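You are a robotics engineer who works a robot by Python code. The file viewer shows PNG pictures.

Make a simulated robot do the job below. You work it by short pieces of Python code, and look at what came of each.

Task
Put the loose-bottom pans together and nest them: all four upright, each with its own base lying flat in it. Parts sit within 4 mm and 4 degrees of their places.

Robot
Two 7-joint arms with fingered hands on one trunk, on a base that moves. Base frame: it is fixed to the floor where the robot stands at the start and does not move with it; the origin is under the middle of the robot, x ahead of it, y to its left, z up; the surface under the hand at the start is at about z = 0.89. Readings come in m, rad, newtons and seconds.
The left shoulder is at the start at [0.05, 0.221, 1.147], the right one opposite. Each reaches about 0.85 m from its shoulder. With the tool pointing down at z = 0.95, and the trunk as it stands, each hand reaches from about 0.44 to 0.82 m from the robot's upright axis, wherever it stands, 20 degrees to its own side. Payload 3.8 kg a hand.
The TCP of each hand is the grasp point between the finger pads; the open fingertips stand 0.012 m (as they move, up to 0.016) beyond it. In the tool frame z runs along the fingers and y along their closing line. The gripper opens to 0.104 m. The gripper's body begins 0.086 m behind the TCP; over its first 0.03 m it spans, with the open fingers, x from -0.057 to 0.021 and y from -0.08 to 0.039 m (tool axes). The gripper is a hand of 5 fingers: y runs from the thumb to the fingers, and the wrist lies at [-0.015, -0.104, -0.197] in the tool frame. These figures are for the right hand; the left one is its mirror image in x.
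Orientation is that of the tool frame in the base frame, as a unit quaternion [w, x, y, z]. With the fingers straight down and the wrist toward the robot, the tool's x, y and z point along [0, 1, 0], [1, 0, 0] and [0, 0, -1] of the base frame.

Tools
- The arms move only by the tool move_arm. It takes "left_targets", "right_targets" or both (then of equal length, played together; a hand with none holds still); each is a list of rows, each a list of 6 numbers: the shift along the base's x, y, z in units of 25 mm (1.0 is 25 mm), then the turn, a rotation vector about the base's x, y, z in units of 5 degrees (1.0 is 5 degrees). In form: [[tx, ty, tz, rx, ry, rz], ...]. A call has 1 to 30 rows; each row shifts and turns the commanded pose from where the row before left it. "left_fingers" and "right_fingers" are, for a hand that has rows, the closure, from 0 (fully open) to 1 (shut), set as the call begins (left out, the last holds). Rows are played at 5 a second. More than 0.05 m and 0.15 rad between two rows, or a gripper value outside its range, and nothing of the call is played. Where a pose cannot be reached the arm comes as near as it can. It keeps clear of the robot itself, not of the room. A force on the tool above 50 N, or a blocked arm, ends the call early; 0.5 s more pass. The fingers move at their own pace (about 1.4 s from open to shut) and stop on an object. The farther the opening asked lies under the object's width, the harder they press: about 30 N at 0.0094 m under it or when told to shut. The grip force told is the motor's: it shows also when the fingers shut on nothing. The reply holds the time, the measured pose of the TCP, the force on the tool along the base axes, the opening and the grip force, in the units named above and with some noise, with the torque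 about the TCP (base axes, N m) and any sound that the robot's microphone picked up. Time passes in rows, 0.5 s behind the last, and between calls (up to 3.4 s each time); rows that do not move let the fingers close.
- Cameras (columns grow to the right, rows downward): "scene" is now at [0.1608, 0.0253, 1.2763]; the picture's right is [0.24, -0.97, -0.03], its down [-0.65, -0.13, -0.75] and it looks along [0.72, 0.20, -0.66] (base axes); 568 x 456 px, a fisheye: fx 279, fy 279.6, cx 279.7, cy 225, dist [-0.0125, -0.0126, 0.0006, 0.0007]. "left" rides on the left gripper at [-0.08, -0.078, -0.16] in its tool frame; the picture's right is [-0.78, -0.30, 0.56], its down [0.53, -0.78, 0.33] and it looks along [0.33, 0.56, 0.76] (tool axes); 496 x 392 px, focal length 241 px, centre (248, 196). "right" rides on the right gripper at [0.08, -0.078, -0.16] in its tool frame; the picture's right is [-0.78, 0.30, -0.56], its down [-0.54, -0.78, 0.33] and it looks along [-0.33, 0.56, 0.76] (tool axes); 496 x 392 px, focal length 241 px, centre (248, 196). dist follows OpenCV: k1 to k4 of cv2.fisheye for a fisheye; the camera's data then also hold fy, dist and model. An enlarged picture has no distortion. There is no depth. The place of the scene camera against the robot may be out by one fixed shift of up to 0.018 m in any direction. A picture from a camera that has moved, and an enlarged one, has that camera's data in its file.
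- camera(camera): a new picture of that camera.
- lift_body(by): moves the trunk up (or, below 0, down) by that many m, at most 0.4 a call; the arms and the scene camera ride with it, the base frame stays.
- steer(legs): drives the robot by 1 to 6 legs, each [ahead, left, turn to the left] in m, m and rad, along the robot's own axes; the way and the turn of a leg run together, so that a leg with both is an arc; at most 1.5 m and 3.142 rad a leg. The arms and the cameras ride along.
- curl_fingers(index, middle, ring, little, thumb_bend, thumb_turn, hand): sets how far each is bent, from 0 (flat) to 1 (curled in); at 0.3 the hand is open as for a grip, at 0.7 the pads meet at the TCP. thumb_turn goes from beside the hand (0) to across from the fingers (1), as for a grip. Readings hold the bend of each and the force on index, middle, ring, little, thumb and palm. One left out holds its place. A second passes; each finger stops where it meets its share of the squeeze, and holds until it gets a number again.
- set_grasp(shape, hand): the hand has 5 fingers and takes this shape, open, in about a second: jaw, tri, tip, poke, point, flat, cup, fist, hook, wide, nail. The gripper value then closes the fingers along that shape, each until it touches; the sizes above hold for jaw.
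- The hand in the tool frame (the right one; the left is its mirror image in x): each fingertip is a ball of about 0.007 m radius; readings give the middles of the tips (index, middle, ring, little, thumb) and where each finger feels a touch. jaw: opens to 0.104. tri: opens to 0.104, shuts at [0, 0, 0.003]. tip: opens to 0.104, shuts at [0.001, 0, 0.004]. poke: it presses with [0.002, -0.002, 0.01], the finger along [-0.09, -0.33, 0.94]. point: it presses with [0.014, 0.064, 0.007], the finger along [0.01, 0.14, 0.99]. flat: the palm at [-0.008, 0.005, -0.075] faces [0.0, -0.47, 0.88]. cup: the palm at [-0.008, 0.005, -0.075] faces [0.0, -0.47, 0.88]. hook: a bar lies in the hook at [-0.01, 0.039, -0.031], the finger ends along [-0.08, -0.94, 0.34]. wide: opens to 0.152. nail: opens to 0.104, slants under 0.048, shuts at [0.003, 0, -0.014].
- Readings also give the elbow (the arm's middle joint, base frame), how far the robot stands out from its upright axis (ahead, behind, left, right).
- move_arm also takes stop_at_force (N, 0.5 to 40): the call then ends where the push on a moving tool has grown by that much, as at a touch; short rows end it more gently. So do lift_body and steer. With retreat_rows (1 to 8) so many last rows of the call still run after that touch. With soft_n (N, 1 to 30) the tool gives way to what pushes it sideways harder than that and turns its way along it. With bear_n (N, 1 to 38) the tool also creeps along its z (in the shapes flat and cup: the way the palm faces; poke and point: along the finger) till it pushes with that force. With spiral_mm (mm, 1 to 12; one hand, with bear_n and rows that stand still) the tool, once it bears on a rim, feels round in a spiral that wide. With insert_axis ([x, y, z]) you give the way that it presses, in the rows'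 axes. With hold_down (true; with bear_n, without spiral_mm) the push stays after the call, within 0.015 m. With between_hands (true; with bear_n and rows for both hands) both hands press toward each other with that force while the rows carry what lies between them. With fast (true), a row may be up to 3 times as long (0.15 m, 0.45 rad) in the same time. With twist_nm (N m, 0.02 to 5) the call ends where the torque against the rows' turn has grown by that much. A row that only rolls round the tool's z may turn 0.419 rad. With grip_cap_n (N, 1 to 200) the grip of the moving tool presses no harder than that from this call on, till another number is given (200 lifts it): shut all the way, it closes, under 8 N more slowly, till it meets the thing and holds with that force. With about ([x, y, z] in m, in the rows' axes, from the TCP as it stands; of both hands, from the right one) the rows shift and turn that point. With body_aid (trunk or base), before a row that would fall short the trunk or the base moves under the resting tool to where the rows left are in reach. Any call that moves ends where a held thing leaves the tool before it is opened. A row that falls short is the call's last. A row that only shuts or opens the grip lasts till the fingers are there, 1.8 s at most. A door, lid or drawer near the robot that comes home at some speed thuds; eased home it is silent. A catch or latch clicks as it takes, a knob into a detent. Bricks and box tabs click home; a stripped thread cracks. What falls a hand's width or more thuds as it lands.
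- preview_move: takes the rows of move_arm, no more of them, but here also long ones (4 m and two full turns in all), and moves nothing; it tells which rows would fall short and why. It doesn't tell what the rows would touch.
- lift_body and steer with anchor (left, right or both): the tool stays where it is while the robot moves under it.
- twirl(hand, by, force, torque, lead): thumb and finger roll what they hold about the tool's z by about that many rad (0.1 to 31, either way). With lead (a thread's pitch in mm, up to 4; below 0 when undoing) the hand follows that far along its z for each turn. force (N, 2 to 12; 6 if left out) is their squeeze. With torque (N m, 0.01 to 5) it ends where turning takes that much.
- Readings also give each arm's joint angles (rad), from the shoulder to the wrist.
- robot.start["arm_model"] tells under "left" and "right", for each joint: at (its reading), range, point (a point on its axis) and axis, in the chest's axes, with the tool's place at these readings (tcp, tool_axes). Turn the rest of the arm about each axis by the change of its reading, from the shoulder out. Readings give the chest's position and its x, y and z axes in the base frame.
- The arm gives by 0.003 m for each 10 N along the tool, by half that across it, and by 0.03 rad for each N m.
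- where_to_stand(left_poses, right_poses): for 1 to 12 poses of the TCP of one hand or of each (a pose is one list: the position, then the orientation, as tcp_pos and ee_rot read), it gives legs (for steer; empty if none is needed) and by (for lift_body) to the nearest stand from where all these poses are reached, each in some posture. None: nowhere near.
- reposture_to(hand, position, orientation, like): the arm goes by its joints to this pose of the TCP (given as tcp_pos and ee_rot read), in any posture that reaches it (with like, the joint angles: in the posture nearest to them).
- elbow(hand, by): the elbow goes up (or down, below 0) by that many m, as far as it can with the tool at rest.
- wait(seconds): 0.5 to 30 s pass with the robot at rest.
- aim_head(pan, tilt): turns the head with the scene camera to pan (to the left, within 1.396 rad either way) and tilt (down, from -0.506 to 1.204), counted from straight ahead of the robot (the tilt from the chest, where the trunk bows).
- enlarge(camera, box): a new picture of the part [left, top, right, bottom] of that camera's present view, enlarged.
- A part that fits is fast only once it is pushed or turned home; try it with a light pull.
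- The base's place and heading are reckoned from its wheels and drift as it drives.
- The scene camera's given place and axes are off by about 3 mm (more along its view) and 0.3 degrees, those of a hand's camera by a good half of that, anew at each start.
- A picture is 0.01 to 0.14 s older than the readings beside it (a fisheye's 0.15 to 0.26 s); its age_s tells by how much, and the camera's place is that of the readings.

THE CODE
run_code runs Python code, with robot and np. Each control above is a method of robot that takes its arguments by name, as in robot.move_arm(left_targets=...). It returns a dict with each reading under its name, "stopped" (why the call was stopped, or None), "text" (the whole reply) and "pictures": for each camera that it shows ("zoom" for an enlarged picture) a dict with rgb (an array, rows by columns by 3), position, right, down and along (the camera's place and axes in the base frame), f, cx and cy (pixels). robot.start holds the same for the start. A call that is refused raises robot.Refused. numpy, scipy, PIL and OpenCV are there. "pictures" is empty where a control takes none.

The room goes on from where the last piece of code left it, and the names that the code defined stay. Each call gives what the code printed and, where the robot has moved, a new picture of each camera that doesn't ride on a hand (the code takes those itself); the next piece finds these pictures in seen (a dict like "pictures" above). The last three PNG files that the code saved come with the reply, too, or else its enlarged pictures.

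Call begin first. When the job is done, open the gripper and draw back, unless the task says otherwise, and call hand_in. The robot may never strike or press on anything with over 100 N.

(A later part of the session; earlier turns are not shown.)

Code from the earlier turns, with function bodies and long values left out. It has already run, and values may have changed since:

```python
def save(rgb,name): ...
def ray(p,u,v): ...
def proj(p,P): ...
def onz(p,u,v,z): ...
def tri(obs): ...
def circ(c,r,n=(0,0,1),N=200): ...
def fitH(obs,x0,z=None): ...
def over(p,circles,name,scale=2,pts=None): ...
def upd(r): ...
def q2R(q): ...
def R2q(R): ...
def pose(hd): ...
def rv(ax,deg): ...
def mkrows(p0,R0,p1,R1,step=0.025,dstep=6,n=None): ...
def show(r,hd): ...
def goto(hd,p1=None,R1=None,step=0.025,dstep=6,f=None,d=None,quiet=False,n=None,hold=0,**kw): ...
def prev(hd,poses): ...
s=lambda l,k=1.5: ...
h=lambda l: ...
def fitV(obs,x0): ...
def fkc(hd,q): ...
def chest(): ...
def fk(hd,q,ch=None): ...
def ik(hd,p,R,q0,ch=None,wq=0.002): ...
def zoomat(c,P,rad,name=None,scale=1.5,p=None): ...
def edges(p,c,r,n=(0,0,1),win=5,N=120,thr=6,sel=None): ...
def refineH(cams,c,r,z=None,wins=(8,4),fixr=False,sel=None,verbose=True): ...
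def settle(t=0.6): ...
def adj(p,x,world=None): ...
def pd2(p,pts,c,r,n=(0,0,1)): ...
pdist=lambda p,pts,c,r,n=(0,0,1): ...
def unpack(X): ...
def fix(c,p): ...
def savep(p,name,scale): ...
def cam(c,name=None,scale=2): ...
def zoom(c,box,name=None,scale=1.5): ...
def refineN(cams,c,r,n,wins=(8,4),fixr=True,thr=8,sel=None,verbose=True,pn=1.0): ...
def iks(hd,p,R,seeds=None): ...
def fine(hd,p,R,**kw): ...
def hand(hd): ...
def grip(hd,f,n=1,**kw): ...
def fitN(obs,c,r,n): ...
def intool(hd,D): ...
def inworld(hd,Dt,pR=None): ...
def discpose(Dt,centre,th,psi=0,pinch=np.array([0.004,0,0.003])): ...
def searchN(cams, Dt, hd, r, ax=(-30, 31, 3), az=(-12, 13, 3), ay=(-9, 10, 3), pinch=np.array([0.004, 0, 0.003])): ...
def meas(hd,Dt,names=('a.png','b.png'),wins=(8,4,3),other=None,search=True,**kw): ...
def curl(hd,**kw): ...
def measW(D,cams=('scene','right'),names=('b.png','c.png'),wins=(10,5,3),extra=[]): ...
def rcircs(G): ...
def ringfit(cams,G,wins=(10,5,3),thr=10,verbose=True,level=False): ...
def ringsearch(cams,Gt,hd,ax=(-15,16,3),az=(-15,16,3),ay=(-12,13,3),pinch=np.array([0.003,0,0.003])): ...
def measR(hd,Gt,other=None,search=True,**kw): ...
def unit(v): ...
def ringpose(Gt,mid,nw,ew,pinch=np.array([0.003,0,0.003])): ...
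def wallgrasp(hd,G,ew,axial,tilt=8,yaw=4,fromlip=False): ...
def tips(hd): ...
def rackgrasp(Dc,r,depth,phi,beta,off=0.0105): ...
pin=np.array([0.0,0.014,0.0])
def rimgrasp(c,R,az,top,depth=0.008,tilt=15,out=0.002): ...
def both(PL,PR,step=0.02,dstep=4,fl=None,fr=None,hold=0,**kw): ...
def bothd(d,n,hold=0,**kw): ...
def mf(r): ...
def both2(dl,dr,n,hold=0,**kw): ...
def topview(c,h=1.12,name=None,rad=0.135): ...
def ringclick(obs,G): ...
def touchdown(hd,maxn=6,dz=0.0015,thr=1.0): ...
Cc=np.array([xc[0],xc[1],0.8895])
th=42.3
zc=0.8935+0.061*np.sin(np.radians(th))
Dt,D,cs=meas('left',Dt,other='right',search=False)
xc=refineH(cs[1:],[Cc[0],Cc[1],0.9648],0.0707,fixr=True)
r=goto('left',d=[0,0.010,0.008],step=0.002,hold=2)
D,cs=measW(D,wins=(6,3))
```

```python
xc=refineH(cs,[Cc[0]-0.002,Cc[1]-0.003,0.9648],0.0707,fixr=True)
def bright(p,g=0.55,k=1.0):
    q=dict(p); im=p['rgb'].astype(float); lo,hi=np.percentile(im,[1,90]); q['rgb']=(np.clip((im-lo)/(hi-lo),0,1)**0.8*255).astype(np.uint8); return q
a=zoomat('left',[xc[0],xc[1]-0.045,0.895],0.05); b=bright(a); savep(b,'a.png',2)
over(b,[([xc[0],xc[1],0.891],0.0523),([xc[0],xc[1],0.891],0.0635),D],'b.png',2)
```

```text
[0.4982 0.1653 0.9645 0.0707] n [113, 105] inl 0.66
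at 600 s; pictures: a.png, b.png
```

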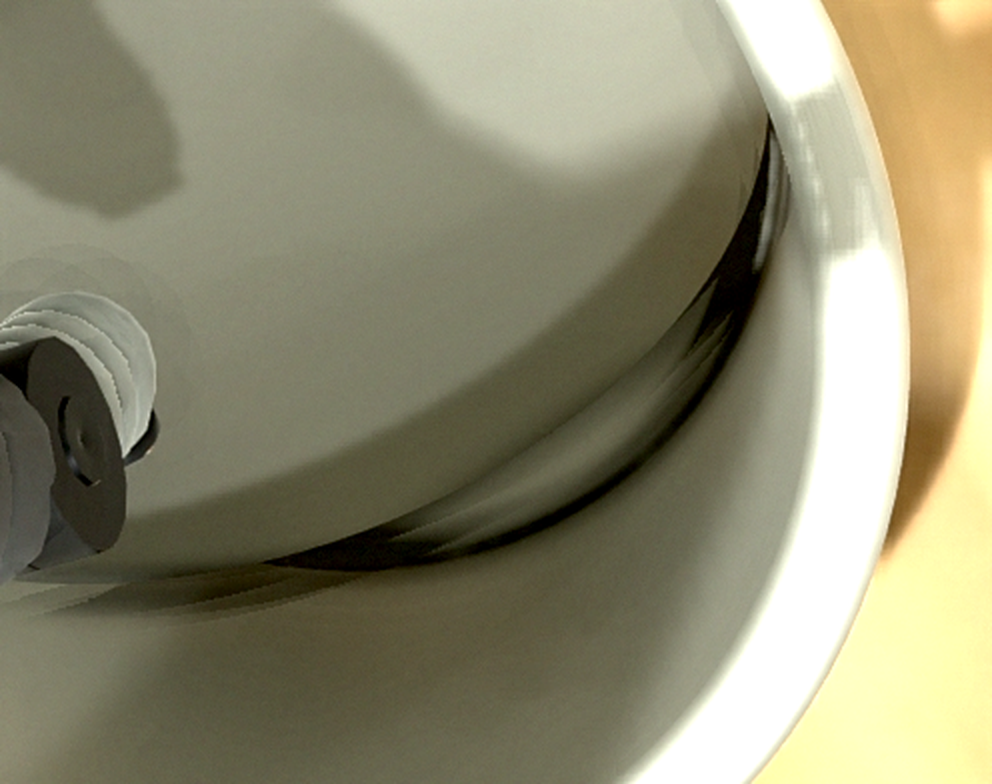

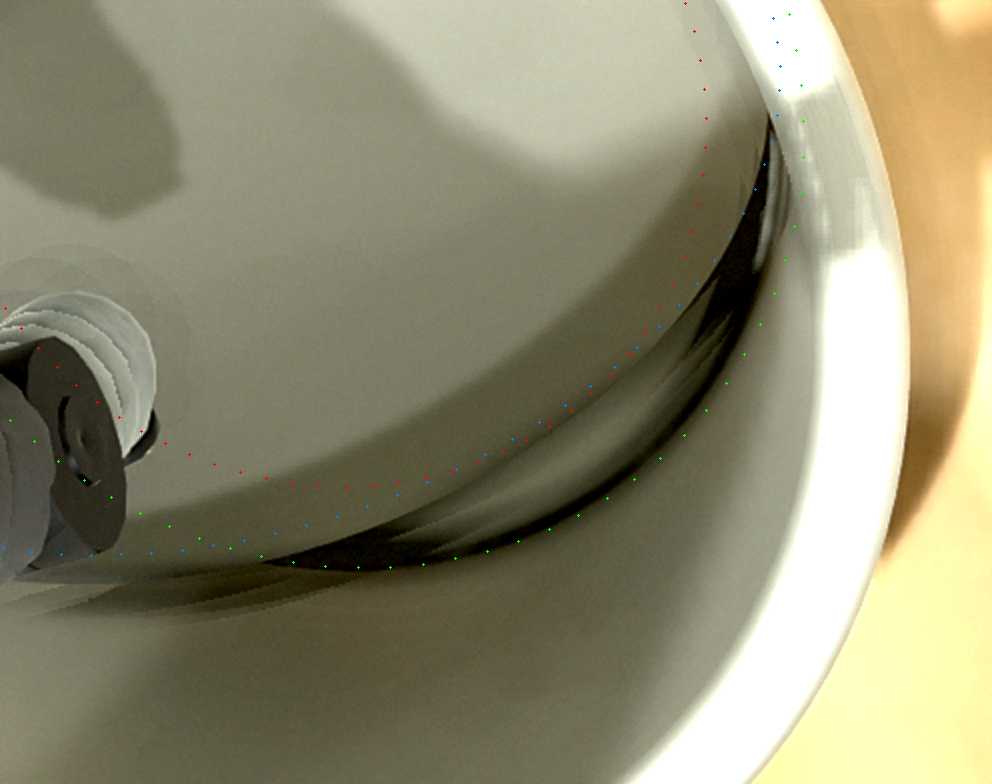

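```python
r=goto('left',d=[0,-0.006,-0.0055],step=0.002,hold=2)
curl('left',thumb_bend=0.72)
curl('left',index=0.645,middle=0.61,thumb_bend=0.80); r=settle(1.0); show(r,'left'); hand('left')
Dt=intool('left',D)
r=goto('left',d=[0,0,0.006],step=0.002,hold=3); hand('left')
Dt,D,cs=meas('left',Dt,other='right',search=False,wins=(12,6,3))
xc=refineH(cs[1:],xc[:3],0.0707,fixr=True)
```

```text
left t 601.1 pos [0.4985 0.1764 0.9717] z [-0.06  -0.473 -0.879] y [ 0.067  0.877 -0.476] F [-0.3, 0.6, -0.2] T [0.01, 0.02, 0.0] w 0.0263 g 0.0 stop None
    ['left_mean force: [-0.11, -0.21, 0.03]', 'right_mean force: [0.18, 0.33, -0.11]', "left joints allow a turn about the tool's z of: [1.571, -1.222]"]
left t 602.0 pos [0.4985 0.1765 0.9718] z [-0.06  -0.473 -0.879] y [ 0.067  0.877 -0.476] F [-0.4, -0.3, 0.2] T [0.02, -0.01, -0.01] w 0.0101 g 0.3 stop None
    ['left_mean force: [0.02, 0.35, -0.17]', 'right_mean force: [-0.1, -0.07, -0.06]']
 bend [0.58, 0.61, 0.95, 0.95, 0.72, 1.0] ff [0.1, 0.1, 0.0, 0.0, 0.0, 0.0] tips [[-0.0069, 0.0198, 0.006], [0.0105, 0.0192, 0.004], [0.0244, -0.0136, -0.0542], [0.035, -0.0141, -0.0582], [-0.0007, -0.0044, 0.0023]]
left t 603.2 pos [0.4986 0.1765 0.9716] z [-0.06  -0.471 -0.88 ] y [ 0.067  0.878 -0.474] F [-0.5, 0.3, 0.7] T [0.0, 0.0, -0.01] w 0.0002 g 14.1 stop None
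    ['left_mean force: [0.3, 0.1, -0.21]', 'left_touch: [[-0.0058, 0.0162, 0.0045], [0.012, 0.0153, 0.0024], -, -, [-0.0026, 0.016, -0.0033]]', 'right_mean force: [0.05, -0.06, 0.05]']
 bend [0.59, 0.59, 0.95, 0.95, 0.81, 1.0] ff [12.1, 2.5, 0.0, 0.0, 14.3, 0.0] tips [[-0.0051, 0.0201, 0.005], [0.0119, 0.0202, 0.0048], [0.0244, -0.0136, -0.0542], [0.035, -0.0141, -0.0582], [-0.0033, 0.0113, -0.0045]]
left t 604.2 pos [0.4985 0.1764 0.9716] z [-0.06  -0.471 -0.88 ] y [ 0.067  0.878 -0.474] F [-0.1, -0.2, -0.2] T [0.0, -0.02, 0.01] w 0.0002 g 14.5 stop None
    ['left_mean force: [0.1, -0.1, -0.06]', 'left_touch: [[-0.0057, 0.0159, 0.0046], [0.0122, 0.0155, 0.0041], -, -, [-0.0025, 0.0158, -0.0027]]', 'right_mean force: [0.16, 0.2, -0.02]']
 bend [0.59, 0.59, 0.95, 0.95, 0.77, 1.0] ff [12.3, 2.8, 0.1, 0.1, 14.6, 0.0] tips [[-0.0051, 0.0201, 0.005], [0.0121, 0.0202, 0.0058], [0.0244, -0.0136, -0.0542], [0.035, -0.0141, -0.0582], [-0.0033, 0.0113, -0.0045]]
left t 605.7 pos [0.4994 0.1752 0.9773] z [-0.06  -0.471 -0.88 ] y [ 0.067  0.878 -0.474] F [0.2, -0.3, -0.3] T [0.03, 0.03, -0.01] w 0.0002 g 14.7 stop None
    ['left_mean force: [0.16, 0.3, -0.69]', 'left_touch: [[-0.0065, 0.0163, 0.0039], [0.0118, 0.0143, 0.0038], -, -, [-0.0029, 0.0165, -0.0019]]', 'right_mean force: [-0.43, 0.1, 0.2]', "left joints allow a turn about the tool's z of: [1.571, -1.222]"]
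 bend [0.59, 0.59, 0.95, 0.95, 0.77, 1.0] ff [12.2, 2.7, 0.1, 0.1, 14.6, 0.0] tips [[-0.0051, 0.0201, 0.005], [0.0121, 0.0202, 0.0058], [0.0244, -0.0136, -0.0542], [0.035, -0.0141, -0.0582], [-0.0033, 0.0113, -0.0045]]
[0.4983 0.1561 0.9392 0.061 ] [ 0.0171  0.6613 -0.7499] n [38, 42, 70] inl 0.77
tool [-0.0014  0.0012  0.0426] [0.0251 0.9373 0.3476] tilt 41.4
[0.4981 0.1653 0.9645 0.0707] n [106, 114] inl 0.64
at 606 s; pictures: scene, a.png, b.png, c.png
```

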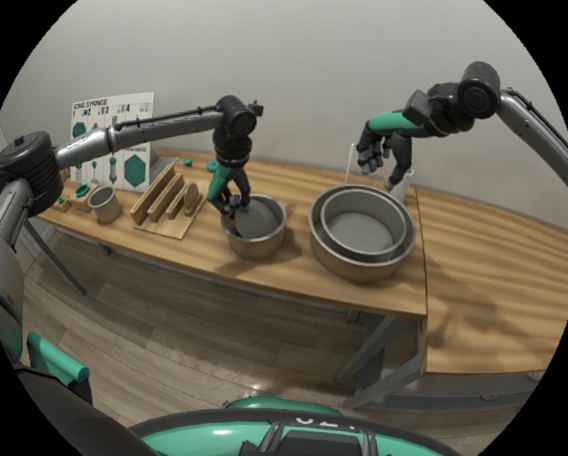

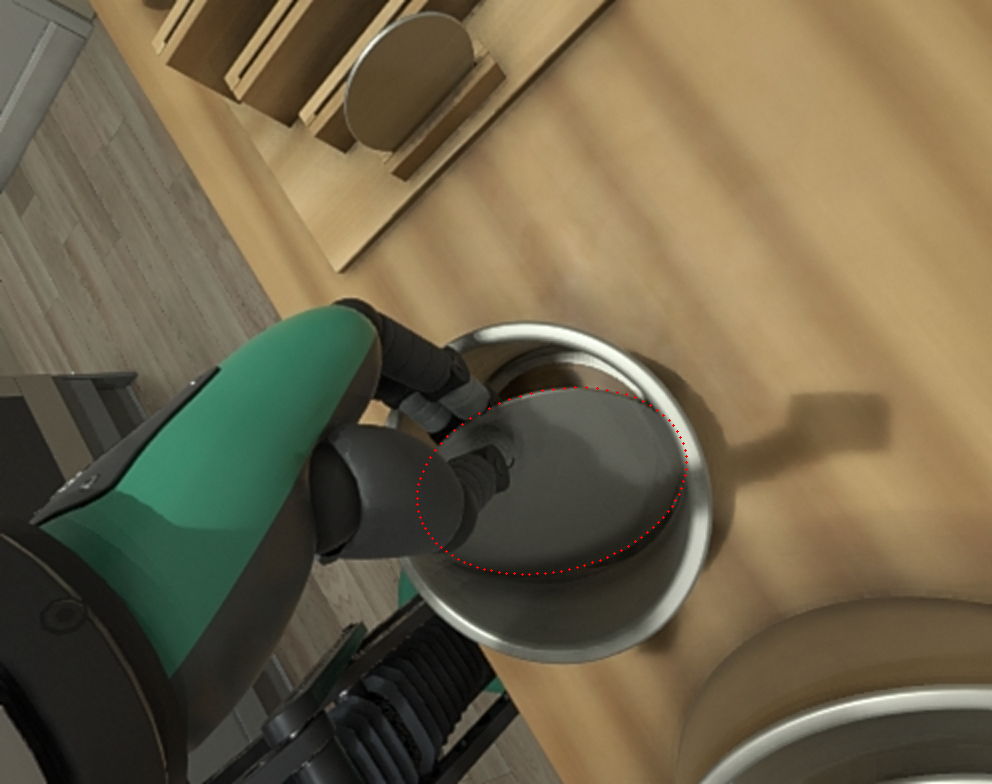

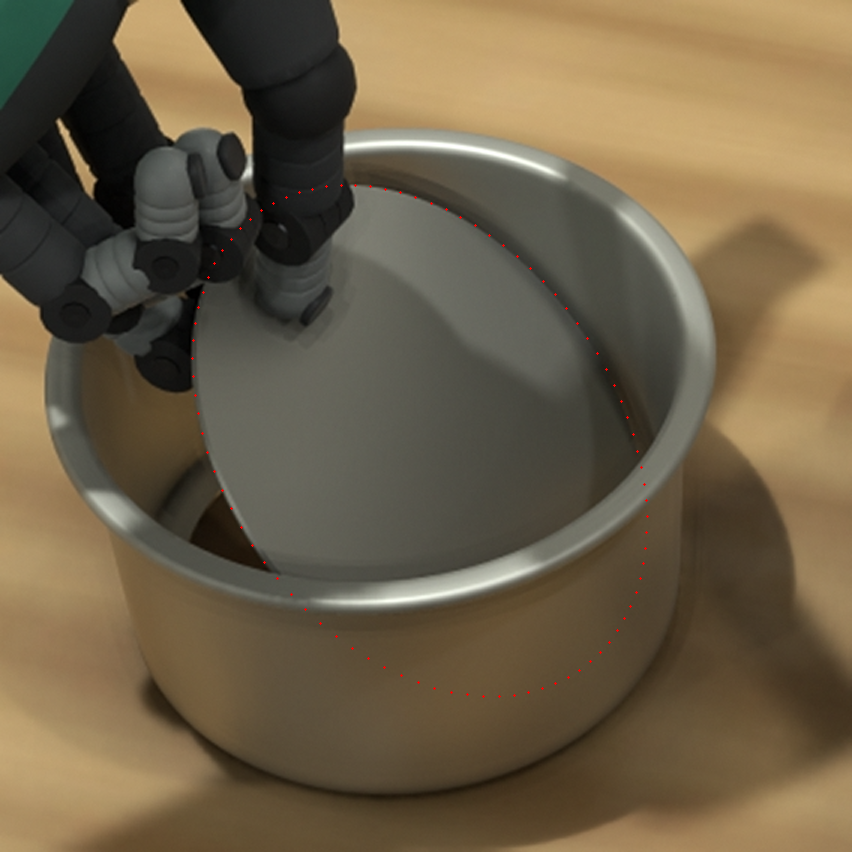

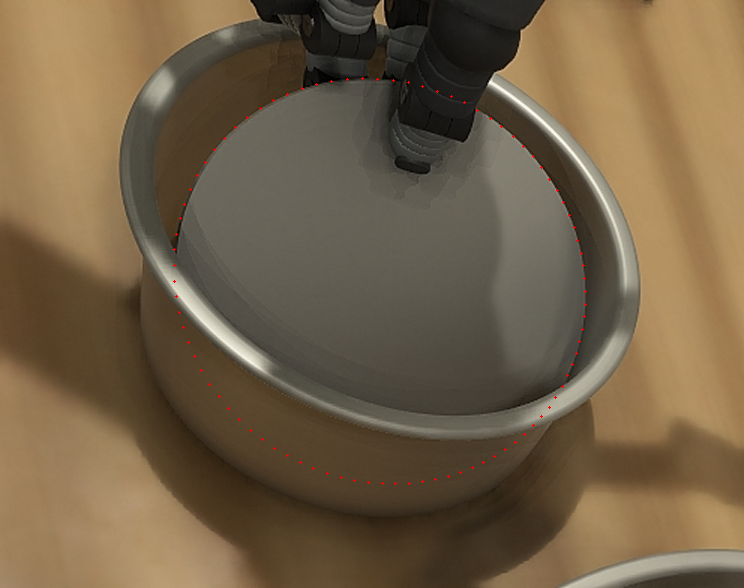

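```python
Cc=np.array([xc[0],xc[1],0.8895]); pin2=np.array([0.0,0.015,0.002])
r=goto('left',d=[0,-0.0025,0],step=0.001,hold=1,quiet=True)
p,R=pose('left'); c0=p+R@pin2; print('pinch',c0-Cc)
tgt=np.array([c0[0],Cc[1]+0.0228,0.9630])
r=goto('left',tgt-R@pin2,R,step=0.001,hold=4)
R2=rv('x',7)@R; tgt=np.array([c0[0],Cc[1]+0.0235,0.9598])
r=goto('left',tgt-R2@pin2,R2,step=0.001,dstep=1,hold=5); hand('left')
Dt,D,cs=meas('left',Dt,other='right',search=True,ax=(0,13,2),az=(-4,5,2),ay=(-4,5,2),pinch=pin2,names=None)
xc=refineH(cs[1:],xc[:3],0.0707,fixr=True)
a=zoomat('left',[xc[0],xc[1]-0.045,0.895],0.05); b=bright(a)
over(b,[([xc[0],xc[1],0.891],0.0523),([xc[0],xc[1],0.891],0.0635),D],'b.png',2)
```

```text
pinch [0.0032 0.0202 0.0796]
left t 609.5 pos [0.4999 0.1754 0.9723] z [-0.06  -0.471 -0.88 ] y [ 0.067  0.878 -0.474] F [-0.7, -0.8, -0.7] T [0.05, -0.01, 0.0] w 0.0002 g 15.4 stop None
    ['left_mean force: [0.12, -0.13, -0.39]', 'left_touch: [[-0.0059, 0.0153, 0.0039], [0.0126, 0.0149, 0.0036], -, -, [-0.0032, 0.0157, -0.0011]]', 'right_mean force: [-0.27, 0.26, 0.06]', "left joints allow a turn about the tool's z of: [1.571, -1.222]"]
left t 612.0 pos [0.5007 0.1746 0.9676] z [-0.057 -0.367 -0.928] y [ 0.062  0.927 -0.371] F [0.5, -0.6, 0.7] T [-0.05, -0.01, -0.02] w 0.0002 g 14.7 stop None
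    ['left_mean force: [0.13, 0.25, 0.52]', 'left_touch: [[-0.0051, 0.0147, 0.0027], [0.0097, 0.0143, 0.0016], -, -, [-0.0039, 0.013, -0.0022]]', 'right_mean force: [-0.23, 0.04, 0.01]', "left joints allow a turn about the tool's z of: [1.745, -1.222]"]
 bend [0.61, 0.61, 0.95, 0.95, 0.79, 1.0] ff [11.8, 2.3, 0.0, 0.0, 14.6, 0.0] tips [[-0.0046, 0.0181, 0.0054], [0.0099, 0.0188, 0.004], [0.0244, -0.0136, -0.0542], [0.035, -0.0141, -0.0582], [-0.004, 0.0089, -0.0034]]
[(709, 6, 4, 2), (707, 6, 2, 2), (701, 12, 4, 0)]
[0.4983 0.1569 0.9315 0.061 ] [ 0.0578  0.6864 -0.7249] n [36, 45, 63] inl 0.76
tool [-0.0002 -0.0032  0.0402] [-0.0249  0.9084  0.4175] tilt 43.5
[0.4979 0.1633 0.9649 0.0707] n [105, 98] inl 0.71
at 613 s; pictures: scene, c.png, b.png
```

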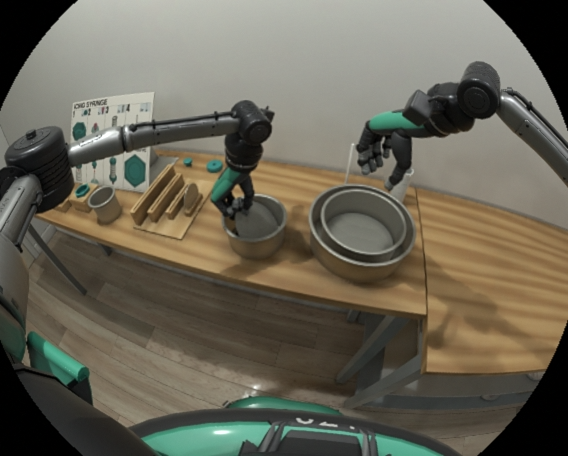

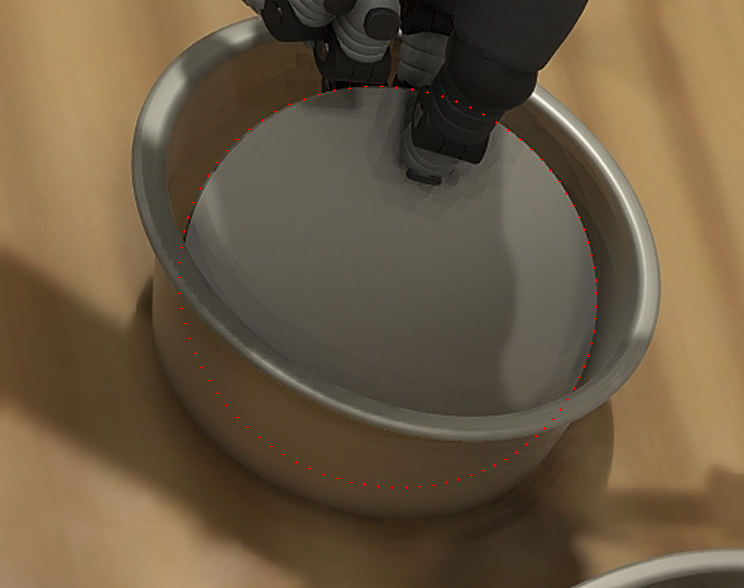

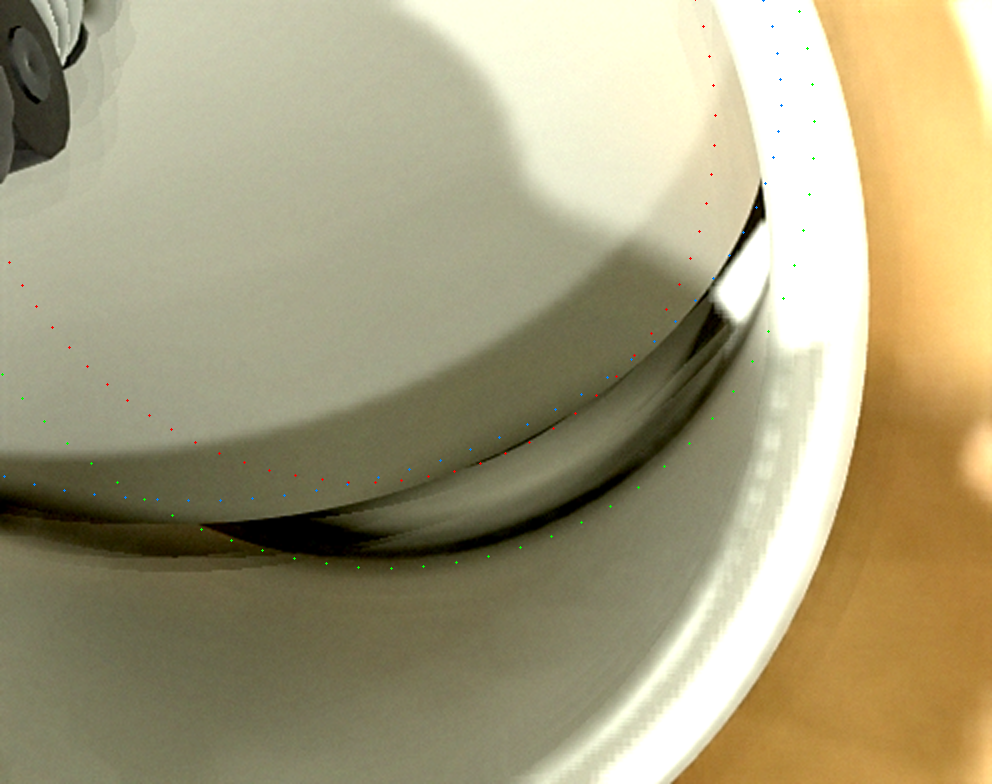

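```python
def lowinfo(D,c):
    n=D[2]*np.sign(D[2][2]); dn=unit(np.array([0,0,-1.])+n*n[2]); lo=D[0]+dn*D[1]
    print('   tilt %.1f lowrad %.4f lowz %.4f off'%(np.degrees(np.arccos(n[2])),np.hypot(*(lo[:2]-c[:2])),lo[2]),D[0][:2]-c[:2])
def closeup(xc,Rin,name='b.png'):
    a=zoomat('left',[xc[0],xc[1]-Rin+0.018,0.895],0.05); b=bright(a)
    over(b,[([xc[0],xc[1],0.891],Rin-0.0112),([xc[0],xc[1],0.891],Rin)],name,2)
goto('left',d=[0,0,0.010],step=0.002,hold=2)
Dt,D,cs=meas('left',Dt,other='right',search=True,ax=(-8,5,2),az=(-4,5,2),ay=(-4,5,2),pinch=pin2,names=None)
Cc=np.array([xc[0],xc[1],0.8895]); th=40.3; zc=0.8935+0.061*np.sin(np.radians(th))
r=fine('left',*discpose(Dt,[Cc[0],Cc[1]-0.011,zc+0.008],th,pinch=pin2),step=0.002,dstep=1)
Dt,D,cs=meas('left',Dt,other='right',search=False,names=None)
xc=refineH(cs[1:],xc[:3],0.0707,fixr=True); lowinfo(D,xc); closeup(xc,0.0635)
```

```text
left t 614.3 pos [0.5    0.1761 0.978 ] z [-0.059 -0.365 -0.929] y [ 0.064  0.927 -0.369] F [-0.2, 0.5, -1.1] T [0.02, -0.02, 0.0] w 0.0002 g 12.5 stop None
    ['left_mean force: [-0.32, -0.01, -0.83]', 'left_touch: [[-0.0056, 0.0142, 0.003], [0.0103, 0.0146, 0.0015], -, -, [-0.0044, 0.0143, -0.0015]]', 'right_mean force: [0.1, -0.1, -0.28]', "left joints allow a turn about the tool's z of: [1.745, -1.047]"]
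[(735, -2, -4, 0), (731, -2, -2, 0), (726, -2, -4, 2)]
[0.4985 0.1591 0.9388 0.061 ] [ 0.0178  0.7274 -0.686 ] n [53, 62, 68] inl 0.75
tool [-0.0012 -0.0015  0.0425] [0.0199 0.9287 0.3704] tilt 46.7
left t 618.0 pos [0.4972 0.1733 0.9803] z [-0.017 -0.471 -0.882] y [ 0.027  0.881 -0.471] F [-0.7, 1.4, 0.1] T [0.04, -0.02, 0.01] w 0.0002 g 11.4 stop None
    ['left_touch: [[-0.0057, 0.0131, 0.0044], [0.0096, 0.0145, 0.0026], -, -, [-0.0038, 0.0142, -0.0022]]', "left joints allow a turn about the tool's z of: [1.745, -1.047]"]
[0.4983 0.1511 0.9432 0.061 ] [-0.02    0.6392 -0.7688] n [49, 45, 63] inl 0.76
tool [-0.0019 -0.0021  0.0432] [0.0383 0.9254 0.3771] tilt 39.8
[0.4973 0.1624 0.9647 0.0707] n [108, 111] inl 0.64
   tilt 39.8 lowrad 0.0582 lowz 0.9042 off [ 0.001  -0.0113]
at 619 s; pictures: scene, c.png, b.png
```

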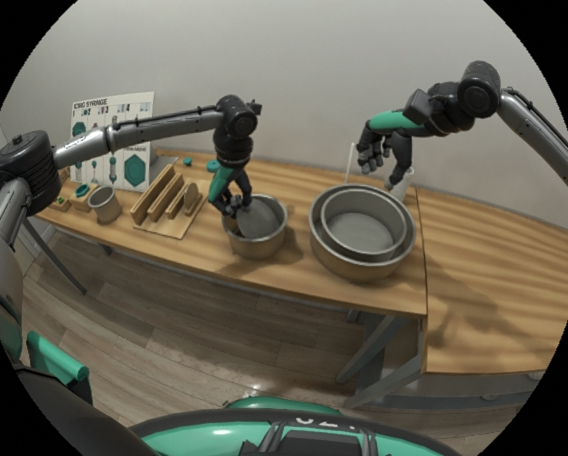

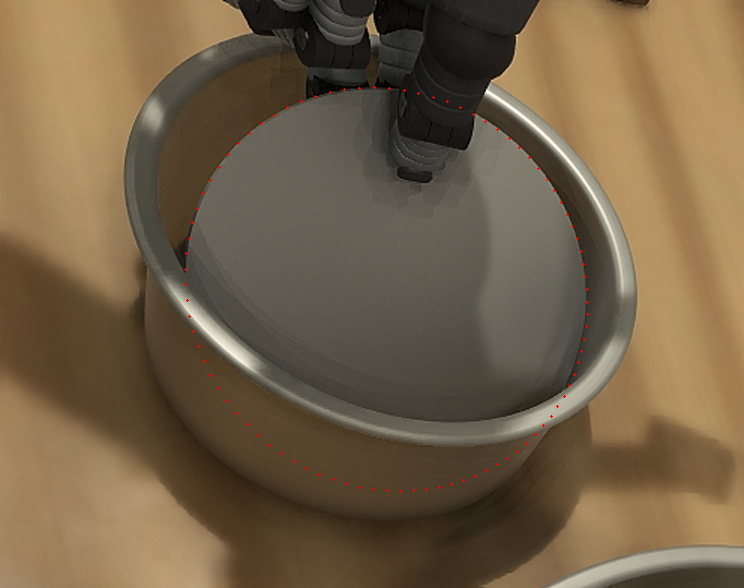

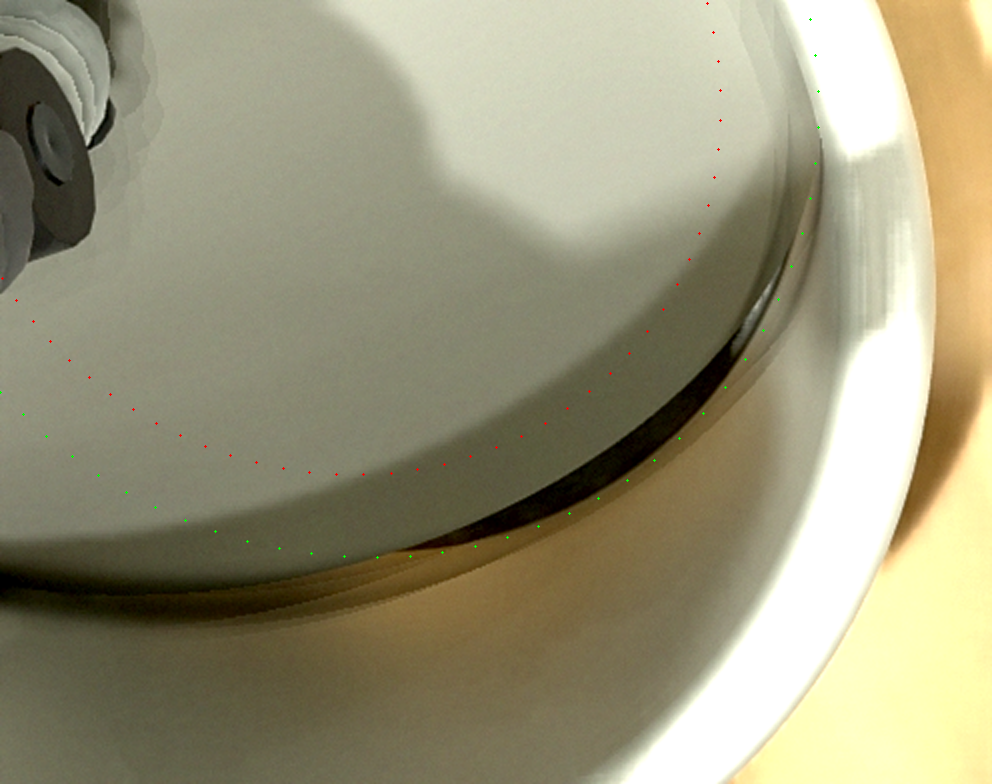

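```python
def down(hd,dz,dy=0):
    r=upd(robot.move_arm(**{hd+'_targets':[[0,dy/0.025/2,-dz/0.025/2,0,0,0]]*2+[[0]*6]*6})); print(pose(hd)[0],r[hd+'_mean force'],r[hd+'_wrist_torque'],r[hd+'_finger forces']); return r[hd+'_mean force']
down('left',0.006)
for i in range(5):
    f=down('left',0.0015)
    if f[2]>0.3: break
Dt,D,cs=meas('left',Dt,other='right',search=False,names=None)
xc=refineH(cs[1:],xc[:3],0.0707,fixr=True); lowinfo(D,xc); closeup(xc,0.0635)
```

```text
[0.4978 0.1717 0.9731] [0.15, 0.14, -0.54] [0.04, -0.01, 0.01] [10.0, 2.0, 0.0, 0.0, 11.6, 0.1]
[0.498  0.1717 0.9726] [0.07, 0.43, -0.58] [0.0, -0.02, 0.0] [10.2, 2.1, 0.1, 0.0, 11.8, 0.0]
[0.4975 0.1721 0.9702] [0.35, 0.04, -0.08] [0.02, -0.04, -0.02] [10.1, 2.4, 0.0, 0.0, 11.8, 0.1]
[0.4973 0.1733 0.9682] [-0.37, -0.58, 1.56] [0.03, -0.03, 0.02] [9.7, 3.6, 0.0, 0.0, 12.6, 0.0]
[0.4966 0.1517 0.9329 0.061 ] [-0.0361  0.6478 -0.7609] n [29, 41, 62] inl 0.77
tool [ 0.     -0.0022  0.0414] [0.0547 0.9288 0.3664] tilt 40.5
[0.4951 0.1616 0.9648 0.0707] n [104, 99] inl 0.66
   tilt 40.5 lowrad 0.0564 lowz 0.8933 off [ 0.0015 -0.0099]
at 627 s; pictures: scene, c.png, b.png
```

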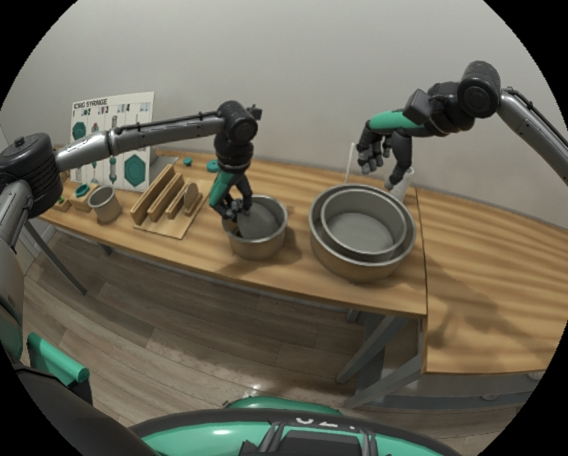

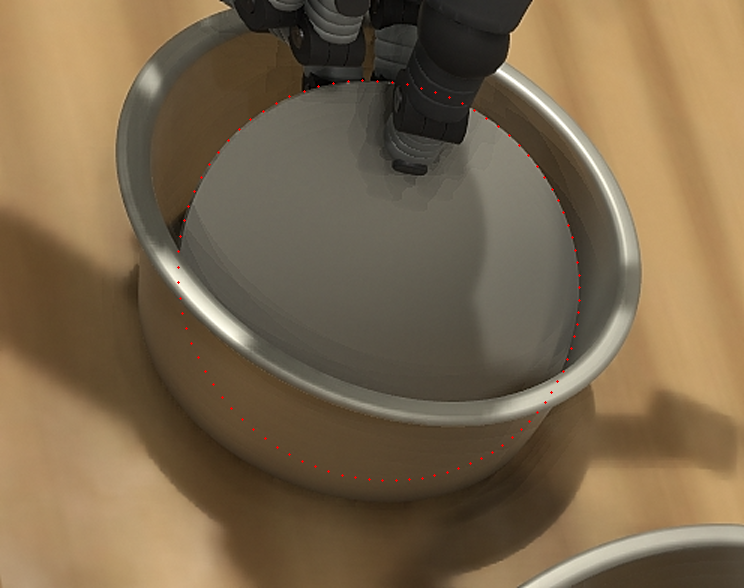

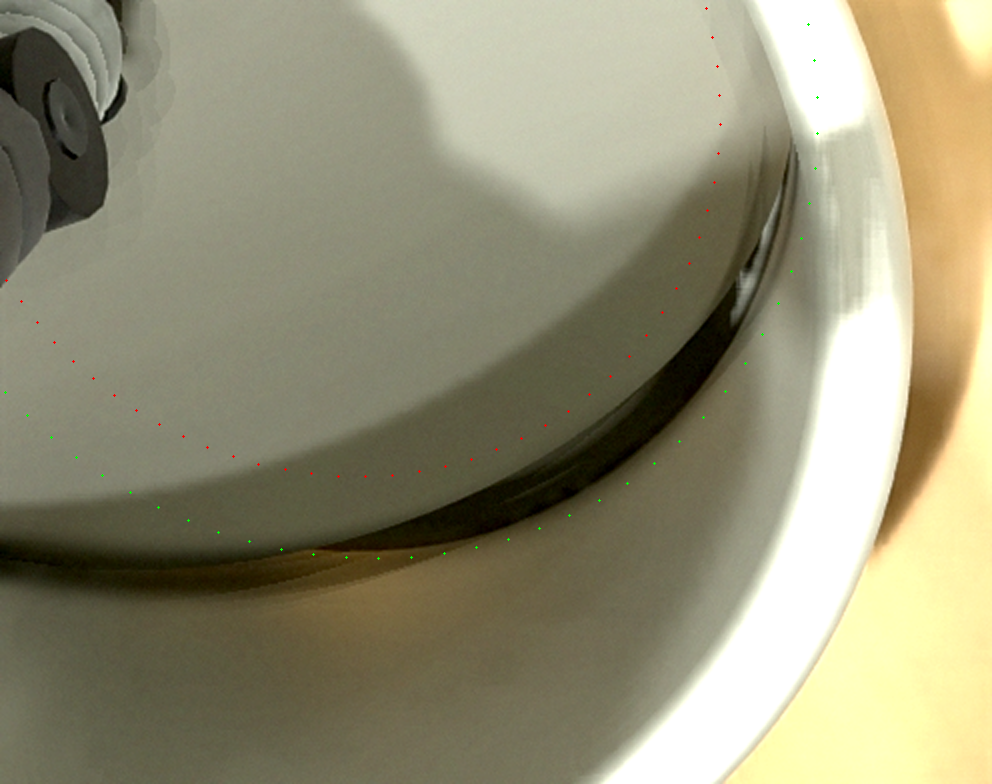

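```python
curl('left',thumb_bend=0.58)
D,cs=measW(D,wins=(5,3),names=()); lowinfo(D,xc); closeup(xc,0.0635,'a.png')
r=goto('left',d=[0,0.006,0.0055],step=0.002,hold=3)
D,cs=measW(D,wins=(6,3),names=('c.png',)); xc=refineH(cs,xc[:3],0.0707,fixr=True); lowinfo(D,xc); closeup(xc,0.0635)
```

```text
left t 628.1 pos [0.4975 0.1732 0.9684] z [-0.017 -0.471 -0.882] y [ 0.027  0.881 -0.471] F [-0.4, 0.0, -0.5] T [0.02, 0.02, -0.02] w 0.0294 g 0.2 stop None
    ['left_mean force: [0.03, -0.2, 0.81]', 'right_mean force: [0.21, 0.01, 0.08]']
 bend [0.6, 0.61, 0.95, 0.95, 0.59, 1.0] ff [0.0, 0.3, 0.0, 0.0, 0.0, 0.0] tips [[-0.0044, 0.0194, 0.0048], [0.0113, 0.0178, 0.0041], [0.0244, -0.0136, -0.0542], [0.035, -0.0141, -0.0582], [0.0003, -0.0253, 0.0043]]
[0.4964 0.1546 0.9334 0.061 ] [-0.0119  0.7027 -0.7114] n [39, 62] inl 0.8
tilt 44.7 low [0.4972 0.1112 0.8905]
   tilt 44.7 lowrad 0.0504 lowz 0.8905 off [ 0.0014 -0.007 ]
left t 630.4 pos [0.4966 0.1776 0.974 ] z [-0.013 -0.475 -0.88 ] y [ 0.026  0.879 -0.475] F [0.4, -0.6, -0.1] T [-0.02, 0.0, 0.01] w 0.0295 g 0.3 stop None
    ['left_mean force: [-0.33, -0.29, -0.19]', 'right_mean force: [0.14, 0.27, 0.2]', "left joints allow a turn about the tool's z of: [1.745, -1.396]"]
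[0.4963 0.1546 0.9328 0.061 ] [-0.0051  0.6966 -0.7174] n [45, 61] inl 0.91
tilt 44.2 low [0.4966 0.1108 0.8903]
[0.4953 0.1643 0.9645 0.0707] n [109, 103] inl 0.64
   tilt 44.2 lowrad 0.0535 lowz 0.8903 off [ 0.0011 -0.0097]
at 631 s; pictures: scene, a.png, c.png, b.png
```

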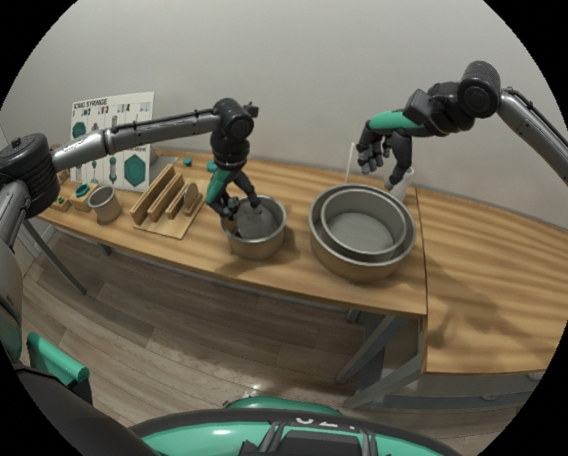

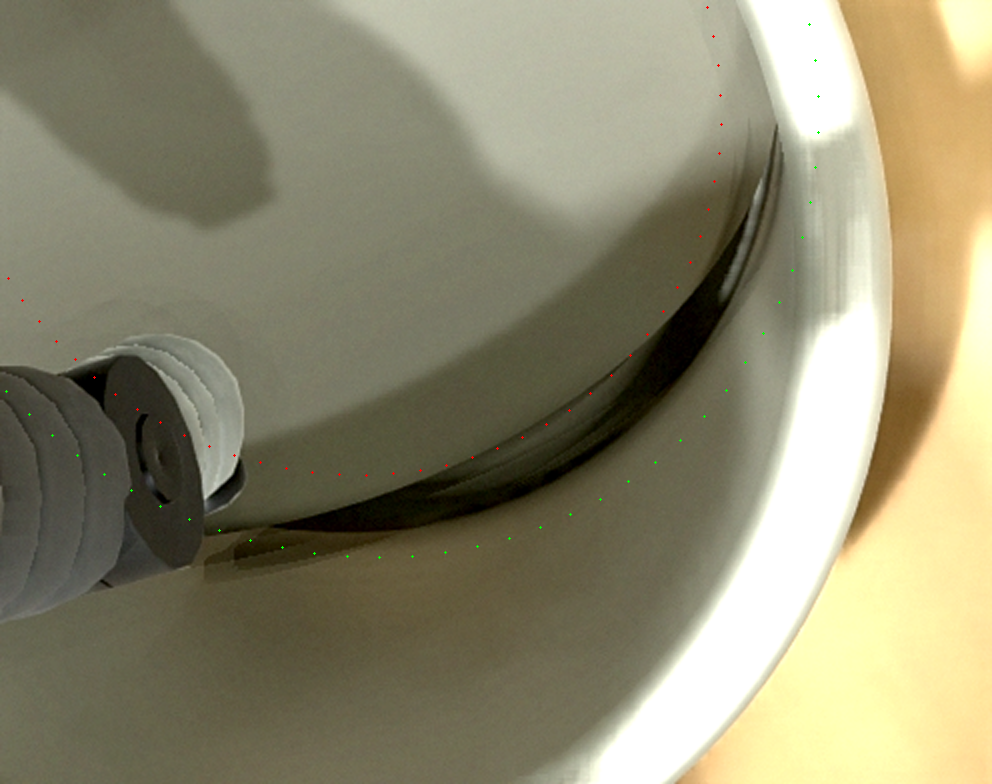

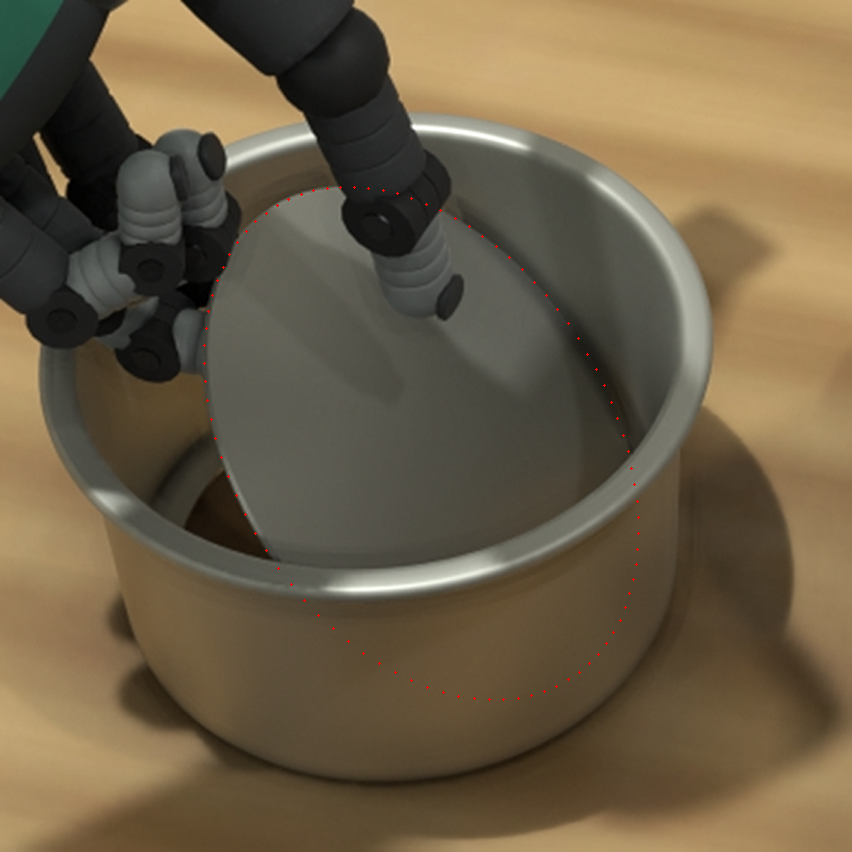

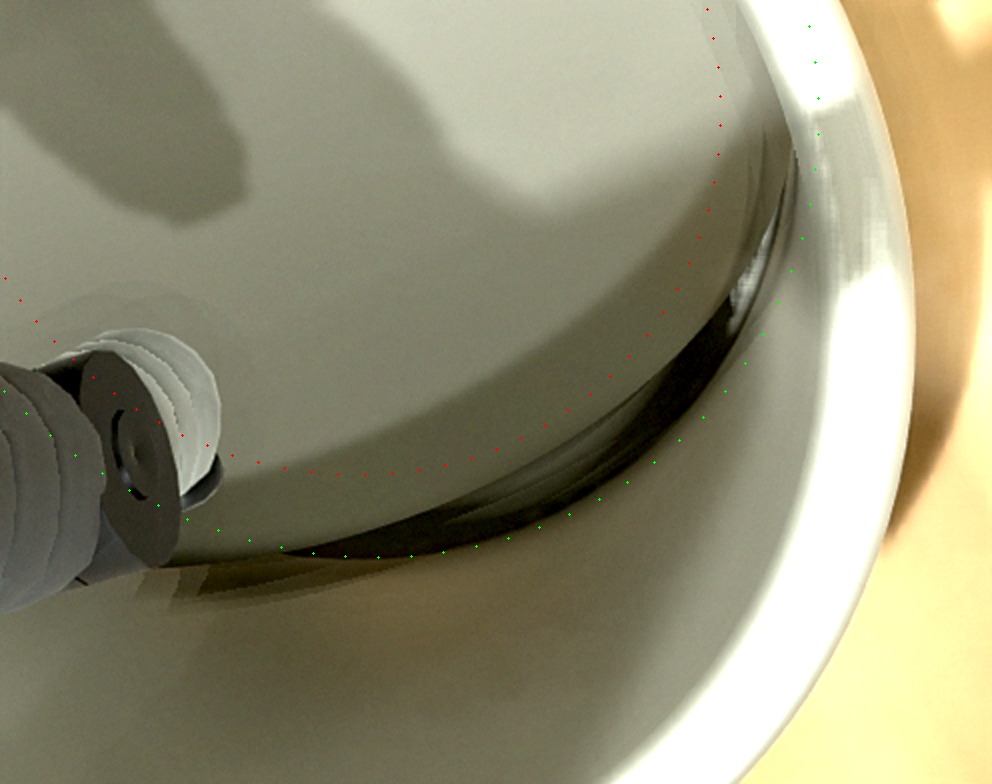

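```python
hand('left'); print(pose('left'))
a=cam('left','a.png'); b=zoomat('scene',[0.495,0.164,0.95],0.13,'b.png'); c=zoomat('right',[0.495,0.164,0.94],0.1,'c.png')
```

```text
bend [0.6, 0.61, 0.95, 0.95, 0.59, 1.0] ff [0.2, 0.1, 0.0, 0.0, 0.1, 0.0] tips [[-0.0044, 0.0194, 0.0048], [0.01, 0.019, 0.004], [0.0244, -0.0136, -0.0542], [0.035, -0.0141, -0.0582], [0.0003, -0.0253, 0.0043]]
(array([0.4965, 0.1775, 0.974 ]), array([[-0.9996,  0.0257, -0.0127],
       [ 0.0286,  0.8795, -0.4751],
       [-0.001 , -0.4753, -0.8798]]))
at 631 s; pictures: a.png, b.png, c.png
```

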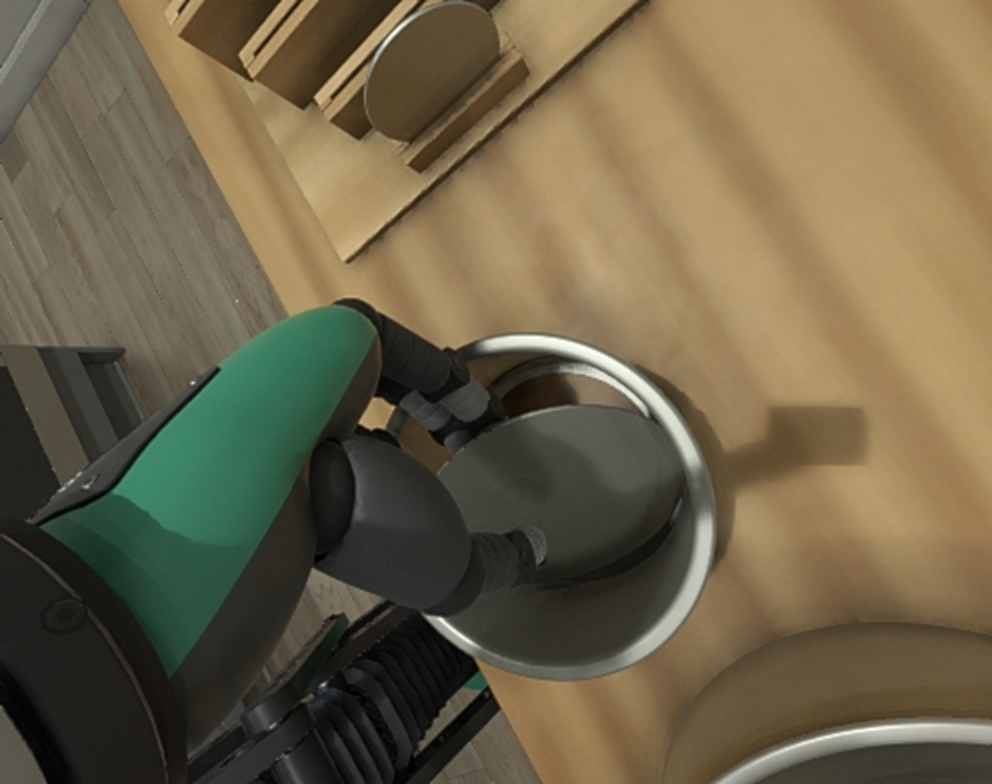

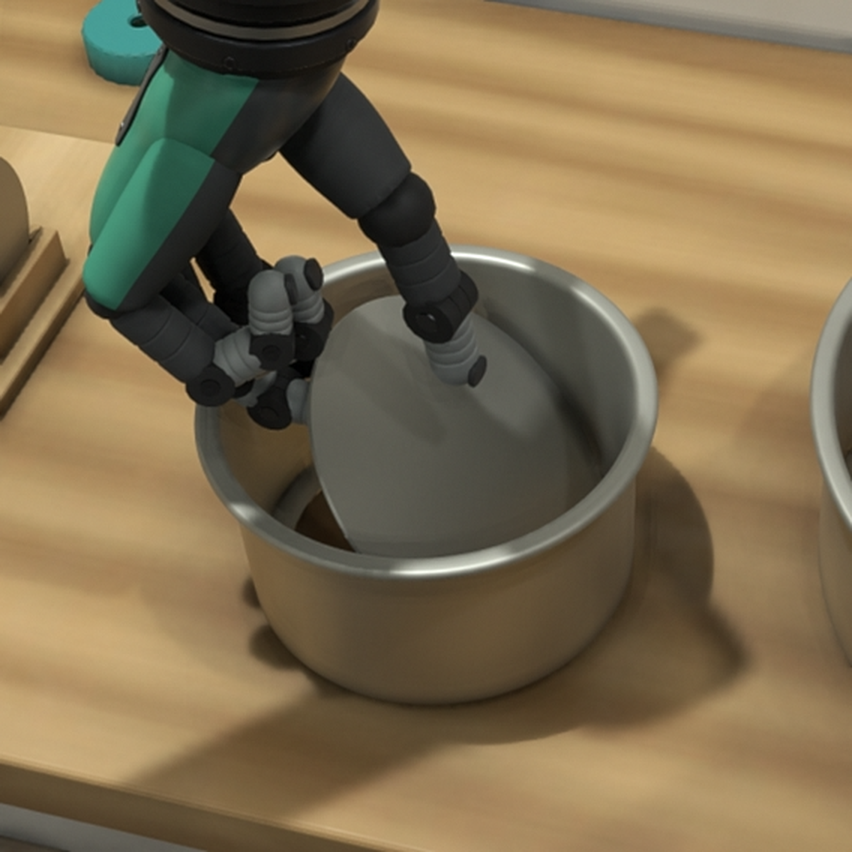

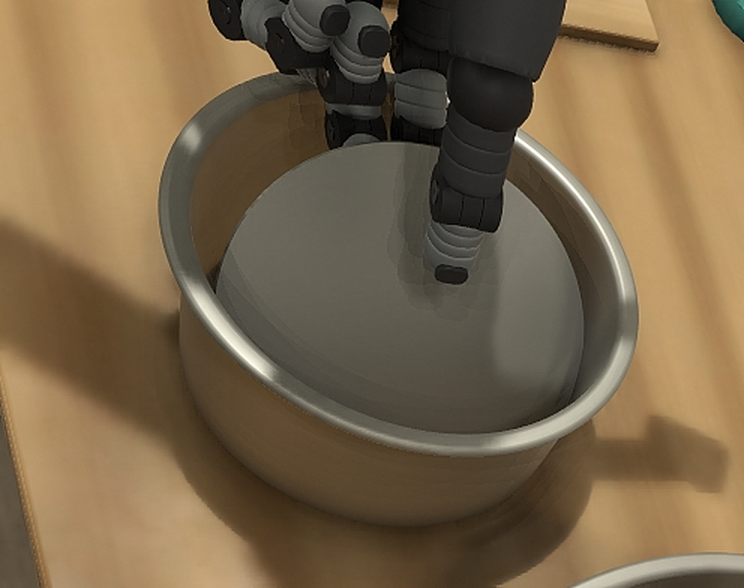

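```python
p,R=pose('left')
goto('left',p+np.array([0,0.010,0.007]),R,step=0.002); hand('left')
a=zoomat('right',[0.495,0.164,0.94],0.1,'a.png')
goto('left',p+np.array([0,0.021,0.016]),R,step=0.002); hand('left')
settle(1.0)
b=zoomat('scene',[0.495,0.164,0.95],0.13,'b.png'); c=zoomat('right',[0.495,0.164,0.94],0.1,'c.png')
```

```text
left t 632.5 pos [0.4973 0.1873 0.979 ] z [-0.013 -0.475 -0.88 ] y [ 0.026  0.879 -0.475] F [-0.5, 0.0, -1.4] T [0.02, -0.01, 0.02] w 0.0295 g 0.3 stop None
    ["left joints allow a turn about the tool's z of: [1.571, -1.396]"]
 bend [0.6, 0.61, 0.95, 0.95, 0.59, 1.0] ff [0.2, 0.1, 0.0, 0.1, 0.0, 0.1] tips [[-0.0044, 0.0194, 0.0048], [0.01, 0.019, 0.004], [0.0244, -0.0136, -0.0542], [0.035, -0.0141, -0.0582], [0.0003, -0.0253, 0.0043]]
left t 634.4 pos [0.4976 0.1994 0.9925] z [-0.013 -0.475 -0.88 ] y [ 0.026  0.879 -0.475] F [0.4, -0.3, -0.2] T [0.01, -0.01, 0.03] w 0.0294 g 0.0 stop None
    ["left joints allow a turn about the tool's z of: [1.571, -1.222]"]
 bend [0.6, 0.61, 0.95, 0.95, 0.58, 1.0] ff [0.0, 0.1, 0.1, 0.1, 0.0, 0.1] tips [[-0.0044, 0.0194, 0.0048], [0.01, 0.019, 0.004], [0.0244, -0.0136, -0.0542], [0.035, -0.0141, -0.0582], [0.0011, -0.025, 0.003]]
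at 635 s; pictures: scene, a.png, b.png, c.png
```

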